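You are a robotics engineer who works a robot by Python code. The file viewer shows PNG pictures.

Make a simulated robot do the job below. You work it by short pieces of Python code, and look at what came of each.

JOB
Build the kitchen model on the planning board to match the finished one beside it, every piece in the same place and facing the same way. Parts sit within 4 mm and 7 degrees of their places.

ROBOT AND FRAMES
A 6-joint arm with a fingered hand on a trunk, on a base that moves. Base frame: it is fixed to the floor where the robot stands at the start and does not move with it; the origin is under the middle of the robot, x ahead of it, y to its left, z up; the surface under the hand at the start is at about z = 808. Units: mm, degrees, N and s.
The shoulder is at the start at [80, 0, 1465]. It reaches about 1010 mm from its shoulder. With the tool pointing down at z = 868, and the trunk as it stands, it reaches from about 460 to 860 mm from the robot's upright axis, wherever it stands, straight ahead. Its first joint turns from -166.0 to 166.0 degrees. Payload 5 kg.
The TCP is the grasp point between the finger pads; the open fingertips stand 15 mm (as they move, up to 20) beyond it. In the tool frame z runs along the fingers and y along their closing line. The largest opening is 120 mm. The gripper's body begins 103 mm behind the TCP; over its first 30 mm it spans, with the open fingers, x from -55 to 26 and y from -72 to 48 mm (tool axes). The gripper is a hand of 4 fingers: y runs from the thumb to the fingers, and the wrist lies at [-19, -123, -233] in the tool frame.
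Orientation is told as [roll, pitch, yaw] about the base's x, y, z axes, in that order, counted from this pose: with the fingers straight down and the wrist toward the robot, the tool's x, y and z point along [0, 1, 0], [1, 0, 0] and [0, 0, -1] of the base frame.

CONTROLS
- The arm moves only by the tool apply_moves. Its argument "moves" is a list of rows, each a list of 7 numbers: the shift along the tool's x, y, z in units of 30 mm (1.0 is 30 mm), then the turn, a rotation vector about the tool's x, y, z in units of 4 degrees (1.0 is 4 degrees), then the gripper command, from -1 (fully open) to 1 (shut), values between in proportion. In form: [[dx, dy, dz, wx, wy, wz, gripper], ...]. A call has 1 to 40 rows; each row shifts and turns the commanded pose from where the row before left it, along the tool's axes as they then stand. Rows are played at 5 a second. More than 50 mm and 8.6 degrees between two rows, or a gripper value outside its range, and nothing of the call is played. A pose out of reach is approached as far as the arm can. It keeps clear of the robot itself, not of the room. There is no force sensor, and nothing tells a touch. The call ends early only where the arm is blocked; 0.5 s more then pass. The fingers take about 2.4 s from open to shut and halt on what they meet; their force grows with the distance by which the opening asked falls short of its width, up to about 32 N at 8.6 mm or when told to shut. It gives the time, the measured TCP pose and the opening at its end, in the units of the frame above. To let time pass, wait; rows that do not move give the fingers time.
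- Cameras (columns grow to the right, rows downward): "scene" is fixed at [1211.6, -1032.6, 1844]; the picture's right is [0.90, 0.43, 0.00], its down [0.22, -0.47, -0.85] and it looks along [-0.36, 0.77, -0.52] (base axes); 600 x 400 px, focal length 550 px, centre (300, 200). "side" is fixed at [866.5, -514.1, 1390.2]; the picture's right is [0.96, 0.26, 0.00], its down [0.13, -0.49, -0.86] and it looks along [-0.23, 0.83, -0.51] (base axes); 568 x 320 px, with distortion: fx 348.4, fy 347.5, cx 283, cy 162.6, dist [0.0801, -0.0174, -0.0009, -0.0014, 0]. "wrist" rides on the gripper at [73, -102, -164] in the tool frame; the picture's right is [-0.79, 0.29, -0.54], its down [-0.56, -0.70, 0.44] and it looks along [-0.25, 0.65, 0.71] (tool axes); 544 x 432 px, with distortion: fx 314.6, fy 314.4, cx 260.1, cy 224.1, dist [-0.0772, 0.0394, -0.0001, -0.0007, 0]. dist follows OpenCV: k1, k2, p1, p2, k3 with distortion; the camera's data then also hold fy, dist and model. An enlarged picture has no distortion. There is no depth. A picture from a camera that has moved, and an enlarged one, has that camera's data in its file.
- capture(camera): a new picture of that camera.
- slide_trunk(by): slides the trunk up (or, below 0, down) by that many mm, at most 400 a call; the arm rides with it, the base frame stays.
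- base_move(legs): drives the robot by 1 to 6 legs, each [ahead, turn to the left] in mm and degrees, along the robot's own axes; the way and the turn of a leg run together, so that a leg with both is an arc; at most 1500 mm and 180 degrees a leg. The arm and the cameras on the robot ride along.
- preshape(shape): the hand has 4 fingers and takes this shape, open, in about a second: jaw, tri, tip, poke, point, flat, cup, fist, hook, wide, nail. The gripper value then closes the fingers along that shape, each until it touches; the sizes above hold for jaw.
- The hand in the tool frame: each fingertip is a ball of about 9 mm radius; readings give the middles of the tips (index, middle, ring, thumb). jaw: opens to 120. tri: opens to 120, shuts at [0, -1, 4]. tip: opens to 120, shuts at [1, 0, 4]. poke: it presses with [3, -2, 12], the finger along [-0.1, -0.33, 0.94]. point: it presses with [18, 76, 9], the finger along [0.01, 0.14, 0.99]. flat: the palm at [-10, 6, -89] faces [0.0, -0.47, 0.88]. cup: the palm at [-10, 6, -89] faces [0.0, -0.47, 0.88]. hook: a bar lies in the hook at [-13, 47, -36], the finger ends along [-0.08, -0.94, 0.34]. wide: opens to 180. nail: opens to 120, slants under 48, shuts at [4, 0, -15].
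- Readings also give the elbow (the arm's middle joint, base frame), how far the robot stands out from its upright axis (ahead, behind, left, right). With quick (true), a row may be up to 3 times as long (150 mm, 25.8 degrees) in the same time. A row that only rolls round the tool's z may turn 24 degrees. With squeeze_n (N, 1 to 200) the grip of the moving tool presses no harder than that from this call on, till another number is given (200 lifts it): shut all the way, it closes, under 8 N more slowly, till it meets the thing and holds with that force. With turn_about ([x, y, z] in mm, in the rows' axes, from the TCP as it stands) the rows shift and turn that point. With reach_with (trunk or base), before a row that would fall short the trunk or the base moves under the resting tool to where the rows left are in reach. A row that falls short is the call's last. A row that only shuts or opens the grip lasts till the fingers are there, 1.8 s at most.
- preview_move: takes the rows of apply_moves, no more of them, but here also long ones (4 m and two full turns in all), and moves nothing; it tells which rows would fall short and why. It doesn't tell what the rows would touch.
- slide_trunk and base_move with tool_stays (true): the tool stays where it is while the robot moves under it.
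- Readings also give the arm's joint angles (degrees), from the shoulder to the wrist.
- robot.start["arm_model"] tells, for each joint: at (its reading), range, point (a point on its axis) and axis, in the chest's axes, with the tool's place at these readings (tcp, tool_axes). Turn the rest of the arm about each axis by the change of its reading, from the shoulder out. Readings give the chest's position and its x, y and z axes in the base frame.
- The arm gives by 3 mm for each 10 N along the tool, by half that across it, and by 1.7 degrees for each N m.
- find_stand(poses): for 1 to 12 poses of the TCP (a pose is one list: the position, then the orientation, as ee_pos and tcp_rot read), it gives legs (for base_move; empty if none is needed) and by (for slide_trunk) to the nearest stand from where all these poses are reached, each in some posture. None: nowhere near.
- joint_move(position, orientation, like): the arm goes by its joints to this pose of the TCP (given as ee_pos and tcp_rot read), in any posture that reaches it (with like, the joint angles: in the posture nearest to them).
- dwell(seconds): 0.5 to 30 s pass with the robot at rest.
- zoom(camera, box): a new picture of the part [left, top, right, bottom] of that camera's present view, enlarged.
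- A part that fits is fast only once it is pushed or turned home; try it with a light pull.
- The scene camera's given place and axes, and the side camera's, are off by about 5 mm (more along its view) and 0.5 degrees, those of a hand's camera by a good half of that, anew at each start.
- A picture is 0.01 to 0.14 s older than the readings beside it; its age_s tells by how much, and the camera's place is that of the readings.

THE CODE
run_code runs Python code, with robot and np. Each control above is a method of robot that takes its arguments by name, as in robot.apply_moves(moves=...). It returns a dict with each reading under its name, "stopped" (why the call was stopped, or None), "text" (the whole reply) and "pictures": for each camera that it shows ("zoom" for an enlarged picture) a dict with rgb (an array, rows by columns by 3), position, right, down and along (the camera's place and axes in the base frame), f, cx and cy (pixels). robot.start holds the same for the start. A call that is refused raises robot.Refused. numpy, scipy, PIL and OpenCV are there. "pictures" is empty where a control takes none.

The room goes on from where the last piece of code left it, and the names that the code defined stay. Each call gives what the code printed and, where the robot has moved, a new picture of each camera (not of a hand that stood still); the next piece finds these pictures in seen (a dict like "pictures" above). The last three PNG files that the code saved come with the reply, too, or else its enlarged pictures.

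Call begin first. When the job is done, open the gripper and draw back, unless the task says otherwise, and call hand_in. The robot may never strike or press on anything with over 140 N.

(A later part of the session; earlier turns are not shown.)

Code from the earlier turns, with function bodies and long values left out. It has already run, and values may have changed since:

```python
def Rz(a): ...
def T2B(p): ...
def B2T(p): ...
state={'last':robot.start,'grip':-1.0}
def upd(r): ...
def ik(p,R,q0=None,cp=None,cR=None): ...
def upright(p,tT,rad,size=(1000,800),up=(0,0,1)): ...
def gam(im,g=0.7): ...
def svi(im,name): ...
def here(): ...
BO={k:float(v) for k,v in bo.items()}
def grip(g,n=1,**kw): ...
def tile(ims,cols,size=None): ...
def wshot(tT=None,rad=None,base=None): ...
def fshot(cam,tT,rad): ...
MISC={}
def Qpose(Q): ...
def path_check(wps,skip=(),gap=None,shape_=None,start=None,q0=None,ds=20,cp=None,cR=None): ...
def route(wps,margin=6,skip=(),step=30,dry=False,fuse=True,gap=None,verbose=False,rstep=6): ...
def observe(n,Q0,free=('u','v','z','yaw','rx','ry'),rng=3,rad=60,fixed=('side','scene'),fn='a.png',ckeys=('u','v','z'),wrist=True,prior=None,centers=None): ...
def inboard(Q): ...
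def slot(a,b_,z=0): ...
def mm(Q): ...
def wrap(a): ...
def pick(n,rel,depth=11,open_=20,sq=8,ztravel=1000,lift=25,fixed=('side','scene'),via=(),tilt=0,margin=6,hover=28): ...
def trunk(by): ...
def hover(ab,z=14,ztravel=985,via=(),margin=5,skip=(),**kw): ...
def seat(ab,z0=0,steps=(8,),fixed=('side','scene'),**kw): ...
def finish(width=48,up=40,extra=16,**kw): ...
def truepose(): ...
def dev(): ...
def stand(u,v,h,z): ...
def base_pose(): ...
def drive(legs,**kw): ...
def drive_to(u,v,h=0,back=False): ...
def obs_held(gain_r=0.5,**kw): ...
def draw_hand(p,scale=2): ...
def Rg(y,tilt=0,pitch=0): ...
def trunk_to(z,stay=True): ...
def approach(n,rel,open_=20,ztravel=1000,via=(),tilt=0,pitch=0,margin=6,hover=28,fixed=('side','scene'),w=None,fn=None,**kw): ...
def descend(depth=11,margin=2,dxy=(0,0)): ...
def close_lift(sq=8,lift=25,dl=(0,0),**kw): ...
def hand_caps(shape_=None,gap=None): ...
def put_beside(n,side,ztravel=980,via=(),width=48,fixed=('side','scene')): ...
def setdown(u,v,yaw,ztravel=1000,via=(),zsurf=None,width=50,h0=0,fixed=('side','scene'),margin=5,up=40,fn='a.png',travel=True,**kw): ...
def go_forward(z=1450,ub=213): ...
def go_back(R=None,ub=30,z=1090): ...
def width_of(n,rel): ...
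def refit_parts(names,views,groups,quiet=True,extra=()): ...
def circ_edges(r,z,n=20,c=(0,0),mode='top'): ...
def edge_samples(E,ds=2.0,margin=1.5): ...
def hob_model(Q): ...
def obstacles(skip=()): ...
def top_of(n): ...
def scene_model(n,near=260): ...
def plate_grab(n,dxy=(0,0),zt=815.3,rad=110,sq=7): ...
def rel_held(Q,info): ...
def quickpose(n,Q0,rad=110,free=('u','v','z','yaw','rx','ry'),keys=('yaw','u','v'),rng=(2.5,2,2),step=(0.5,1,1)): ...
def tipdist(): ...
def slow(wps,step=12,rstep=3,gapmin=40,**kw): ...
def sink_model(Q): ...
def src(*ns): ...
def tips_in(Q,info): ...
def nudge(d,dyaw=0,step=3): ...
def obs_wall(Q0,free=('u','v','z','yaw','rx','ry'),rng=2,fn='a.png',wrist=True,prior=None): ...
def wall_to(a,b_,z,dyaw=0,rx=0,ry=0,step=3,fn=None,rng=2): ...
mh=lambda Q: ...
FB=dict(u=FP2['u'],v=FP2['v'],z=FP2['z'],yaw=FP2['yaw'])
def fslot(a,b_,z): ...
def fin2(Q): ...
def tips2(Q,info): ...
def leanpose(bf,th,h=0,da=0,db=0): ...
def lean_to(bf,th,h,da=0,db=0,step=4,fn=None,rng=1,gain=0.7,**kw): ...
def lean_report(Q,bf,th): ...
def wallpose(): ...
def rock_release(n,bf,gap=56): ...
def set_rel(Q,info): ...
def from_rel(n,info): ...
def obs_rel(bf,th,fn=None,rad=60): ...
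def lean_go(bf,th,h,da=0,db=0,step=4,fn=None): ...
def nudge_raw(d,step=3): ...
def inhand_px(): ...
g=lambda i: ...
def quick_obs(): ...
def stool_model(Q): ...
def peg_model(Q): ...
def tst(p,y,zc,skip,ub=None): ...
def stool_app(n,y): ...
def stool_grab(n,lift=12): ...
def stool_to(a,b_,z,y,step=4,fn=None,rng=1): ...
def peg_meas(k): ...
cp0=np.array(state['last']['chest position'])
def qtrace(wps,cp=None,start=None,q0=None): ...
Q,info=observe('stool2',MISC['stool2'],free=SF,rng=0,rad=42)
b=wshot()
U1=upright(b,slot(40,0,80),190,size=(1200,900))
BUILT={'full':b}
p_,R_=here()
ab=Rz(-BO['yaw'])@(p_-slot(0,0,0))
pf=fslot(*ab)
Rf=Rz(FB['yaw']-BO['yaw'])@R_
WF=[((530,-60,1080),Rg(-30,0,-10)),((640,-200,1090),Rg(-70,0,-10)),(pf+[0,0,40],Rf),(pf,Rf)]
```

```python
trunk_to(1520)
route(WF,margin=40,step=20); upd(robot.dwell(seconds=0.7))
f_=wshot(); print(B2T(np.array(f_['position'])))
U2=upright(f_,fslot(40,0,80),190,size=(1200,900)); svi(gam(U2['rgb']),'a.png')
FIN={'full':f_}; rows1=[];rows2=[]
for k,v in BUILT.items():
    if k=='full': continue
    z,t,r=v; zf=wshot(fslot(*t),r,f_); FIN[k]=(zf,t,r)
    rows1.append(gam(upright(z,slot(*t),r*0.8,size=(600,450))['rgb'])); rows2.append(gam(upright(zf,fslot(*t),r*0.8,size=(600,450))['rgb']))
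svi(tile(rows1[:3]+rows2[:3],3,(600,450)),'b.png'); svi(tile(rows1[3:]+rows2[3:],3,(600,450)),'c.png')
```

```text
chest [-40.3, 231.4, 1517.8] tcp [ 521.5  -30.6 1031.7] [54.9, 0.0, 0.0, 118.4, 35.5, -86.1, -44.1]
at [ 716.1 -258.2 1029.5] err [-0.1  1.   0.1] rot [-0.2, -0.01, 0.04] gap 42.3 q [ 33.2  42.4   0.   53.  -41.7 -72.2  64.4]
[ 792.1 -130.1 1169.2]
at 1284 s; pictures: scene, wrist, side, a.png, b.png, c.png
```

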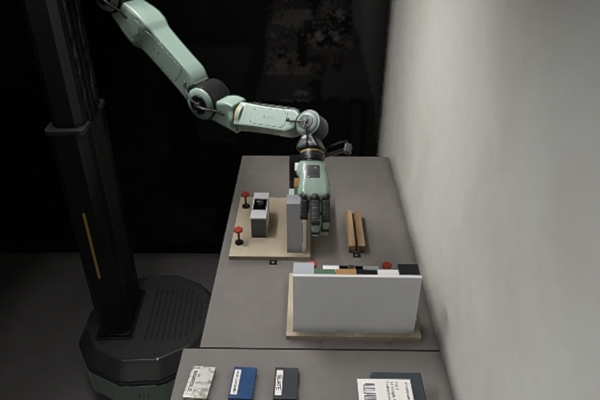

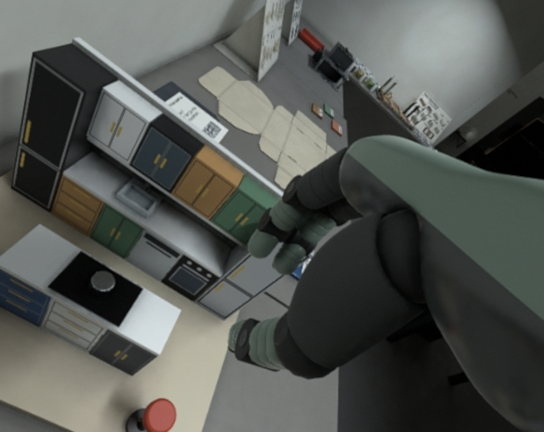

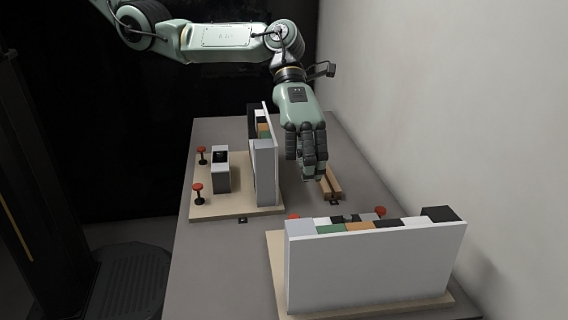

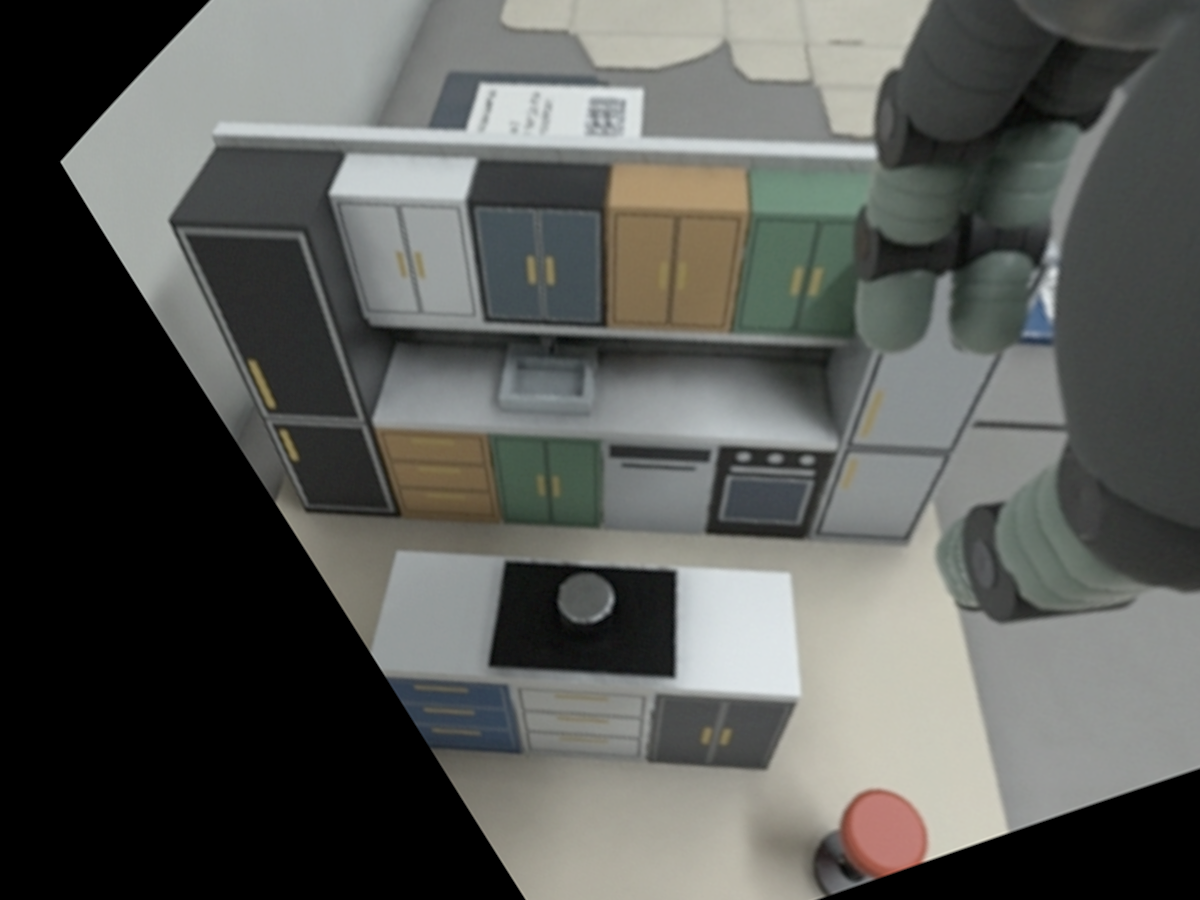

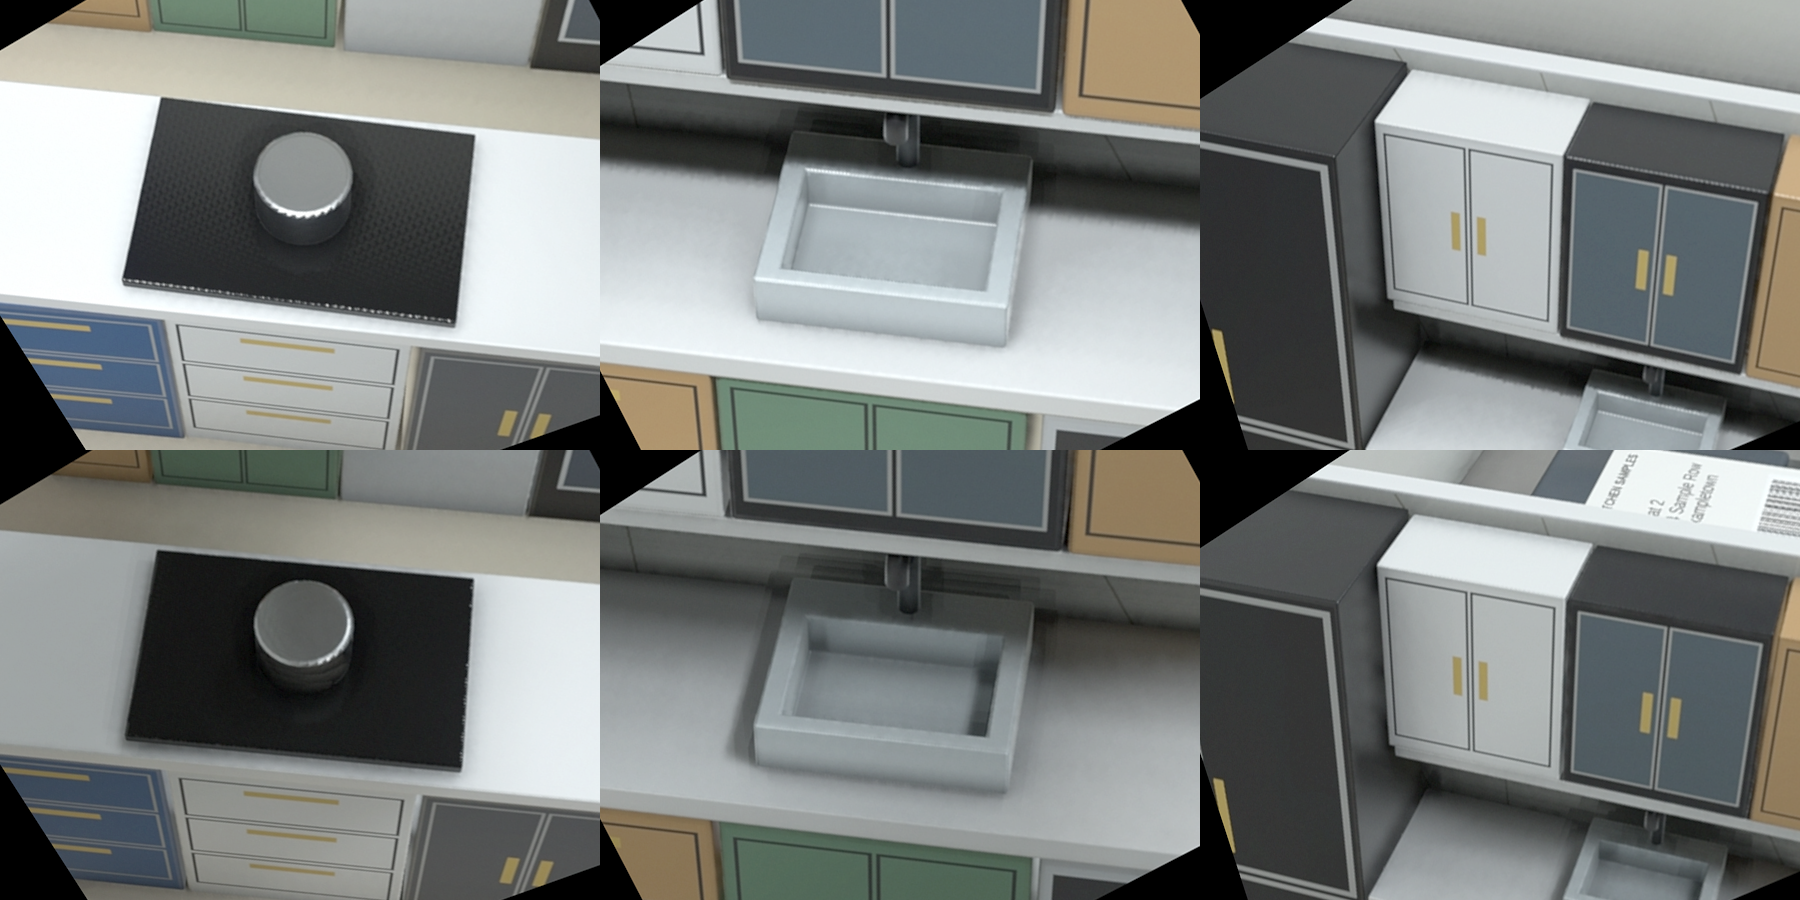

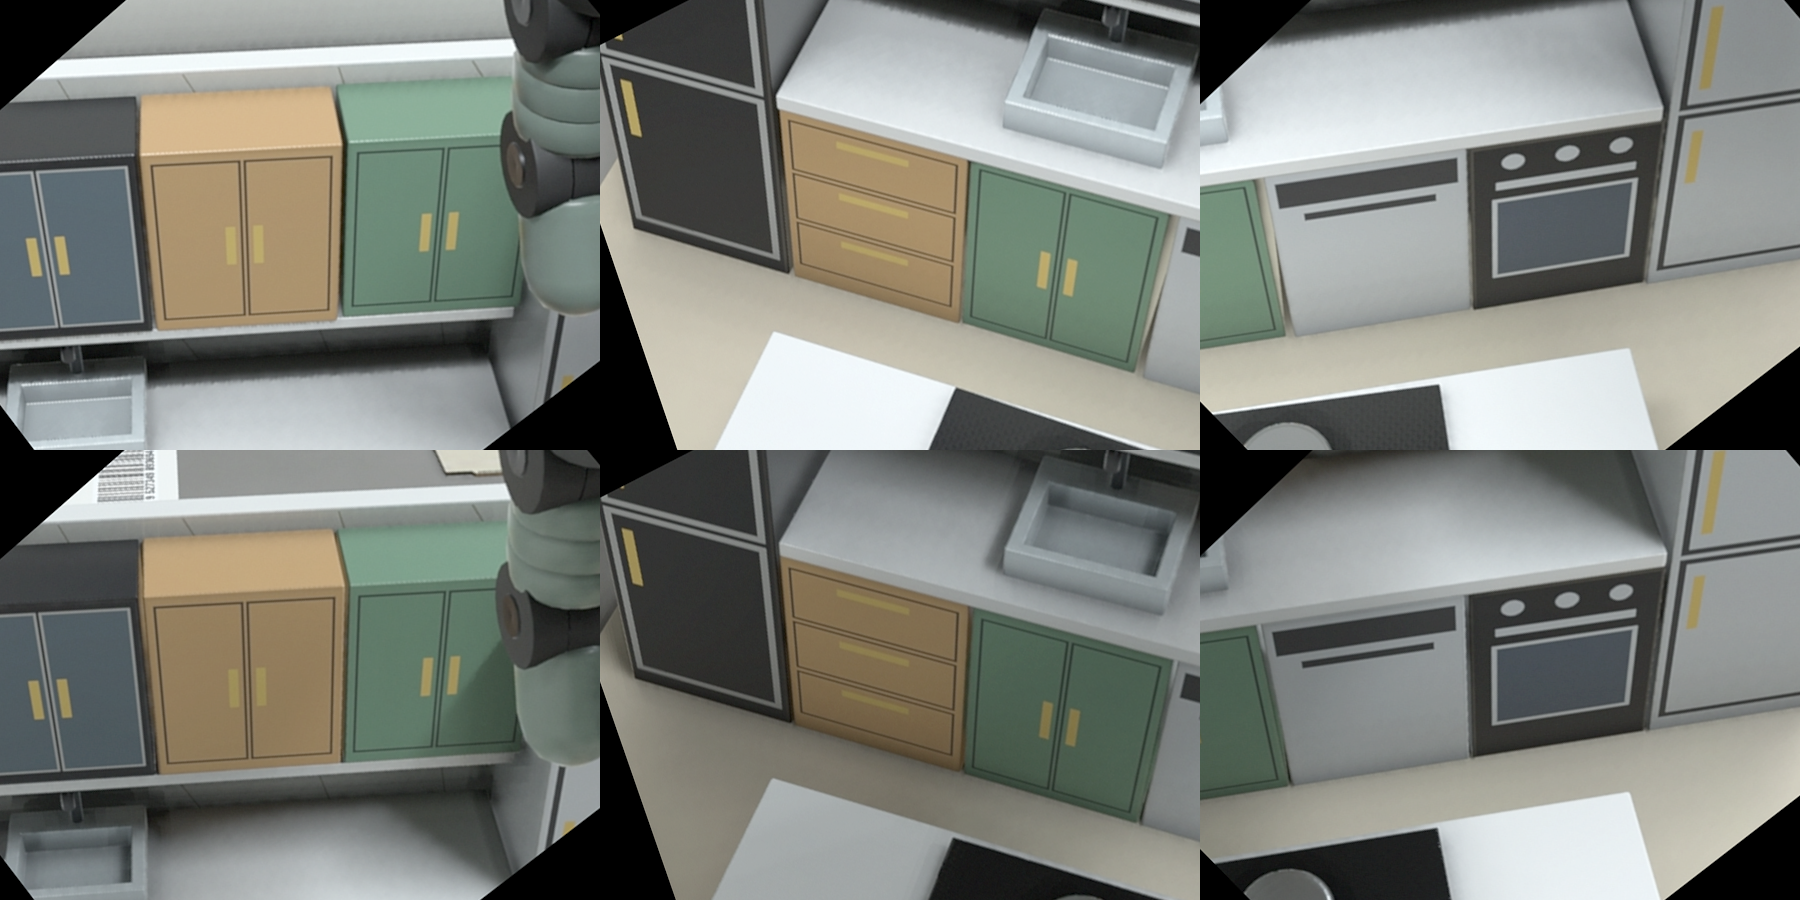

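```python
WB=[(pf+[0,0,50],Rf),((640,-200,1095),Rg(-70,0,-10)),((530,-60,1110),Rg(-30,0,-10)),((530,60,1120),Rg(-15,0,-10))]
print(qtrace(WB)); route(WB,margin=40,step=20)
grip(-1,3)
drive([[-200,0]])
upd(robot.dwell(seconds=2))
print(state['last']['finger_gap'],here()[0])
V=[fshot('side',slot(0,0,70),190),fshot('scene',slot(0,0,70),190),fshot('side',fslot(0,0,70),220),fshot('scene',fslot(0,0,70),220)]
svi(tile([gam(np.asarray(v['rgb'])) for v in V],2,(850,560)),'a.png')
for n in ('stool1','stool2'):
    Q,info=observe(n,MISC[n],free=('u','v','rx','ry'),rng=0,rad=42,wrist=False,fn=None); print(n,inboard(Q))
```

```text
[np.float64(42.3), np.float64(23.9), np.float64(2.3), np.float64(-4.3)]
at [ 531.2   59.8 1118.8] err [ 1.2 -0.2 -1.2] rot [-0.34, -0.12, -0.15] gap 42.3 q [ 35.4  -4.3   0.  140.5  12.6 -90.4 -12.1]
base [-138.3  217.8 1517.3] 2.6 [-216.5, 140.3, 27.7] tcp [ 330.9   49.2 1119.7]
113.5 [ 330.9   49.2 1119.7]
u=479.24(0.15) v=164.74(0.20) rx=0.04(0.29) ry=0.00(0.30) | n [449, 714] med 0.42 inl 0.57
stool1 [-97.7, 105.57, 0.0, 50.77, 0.04, 0.0]
u=475.82(0.15) v=-45.87(0.19) rx=-0.05(0.24) ry=-0.10(0.27) | n [448, 747] med 0.36 inl 0.61
stool2 [-98.29, -105.07, 0.0, -59.23, -0.05, -0.1]
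at 1305 s; pictures: scene, wrist, side, a.png
```

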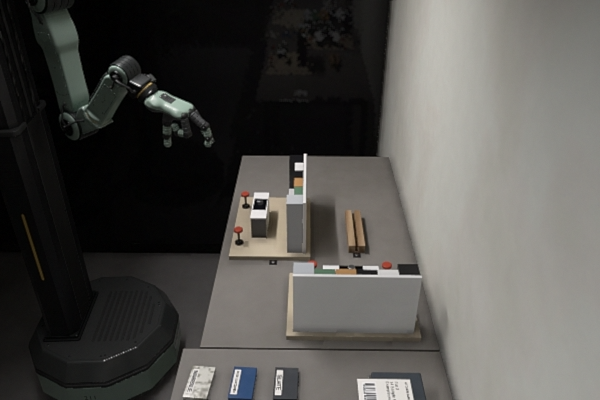

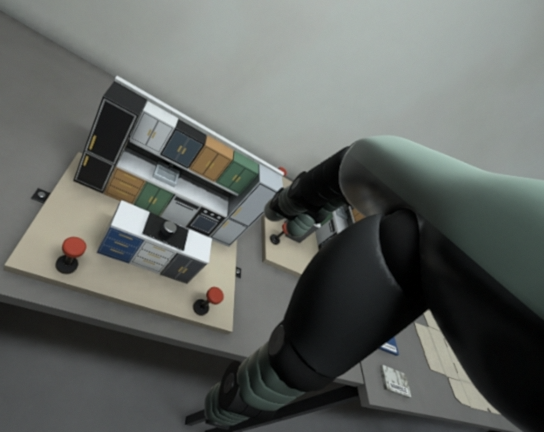

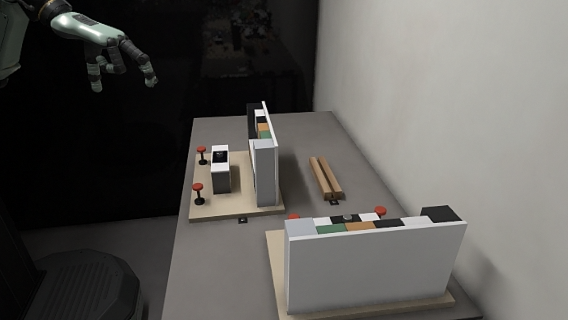

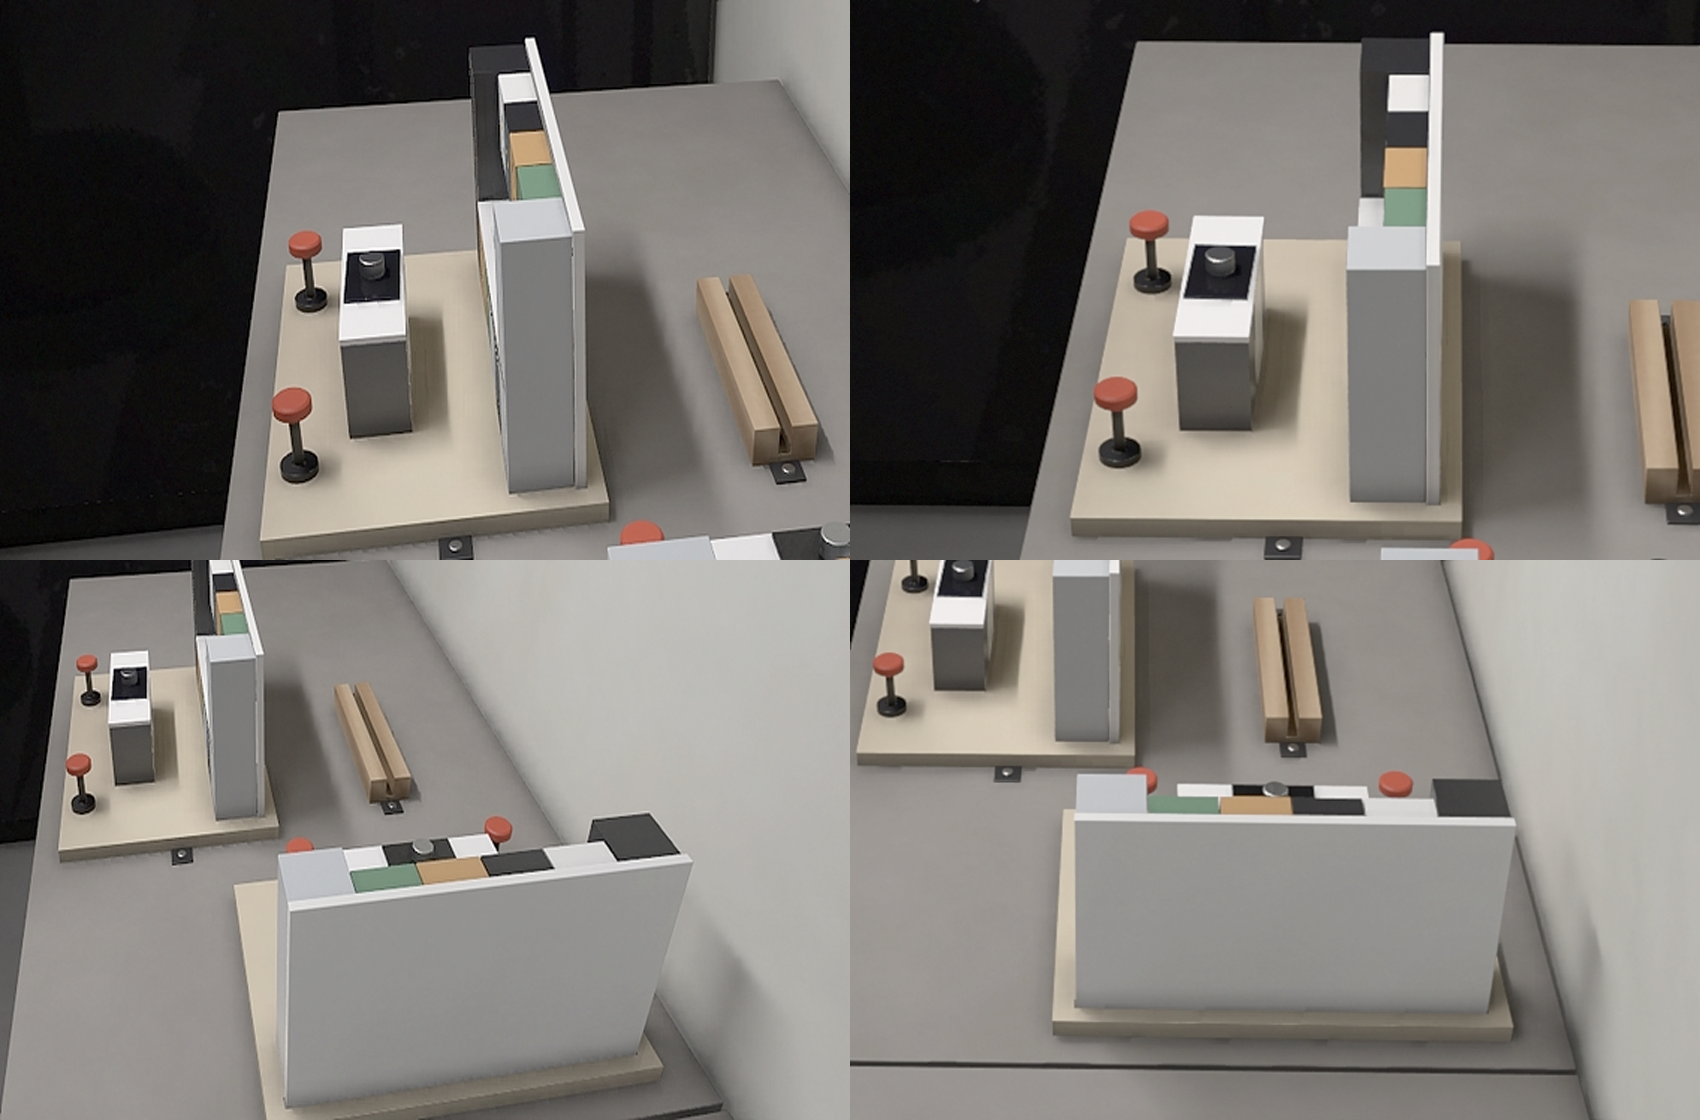

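Request:
hand_in()

```text
Handed in.
```

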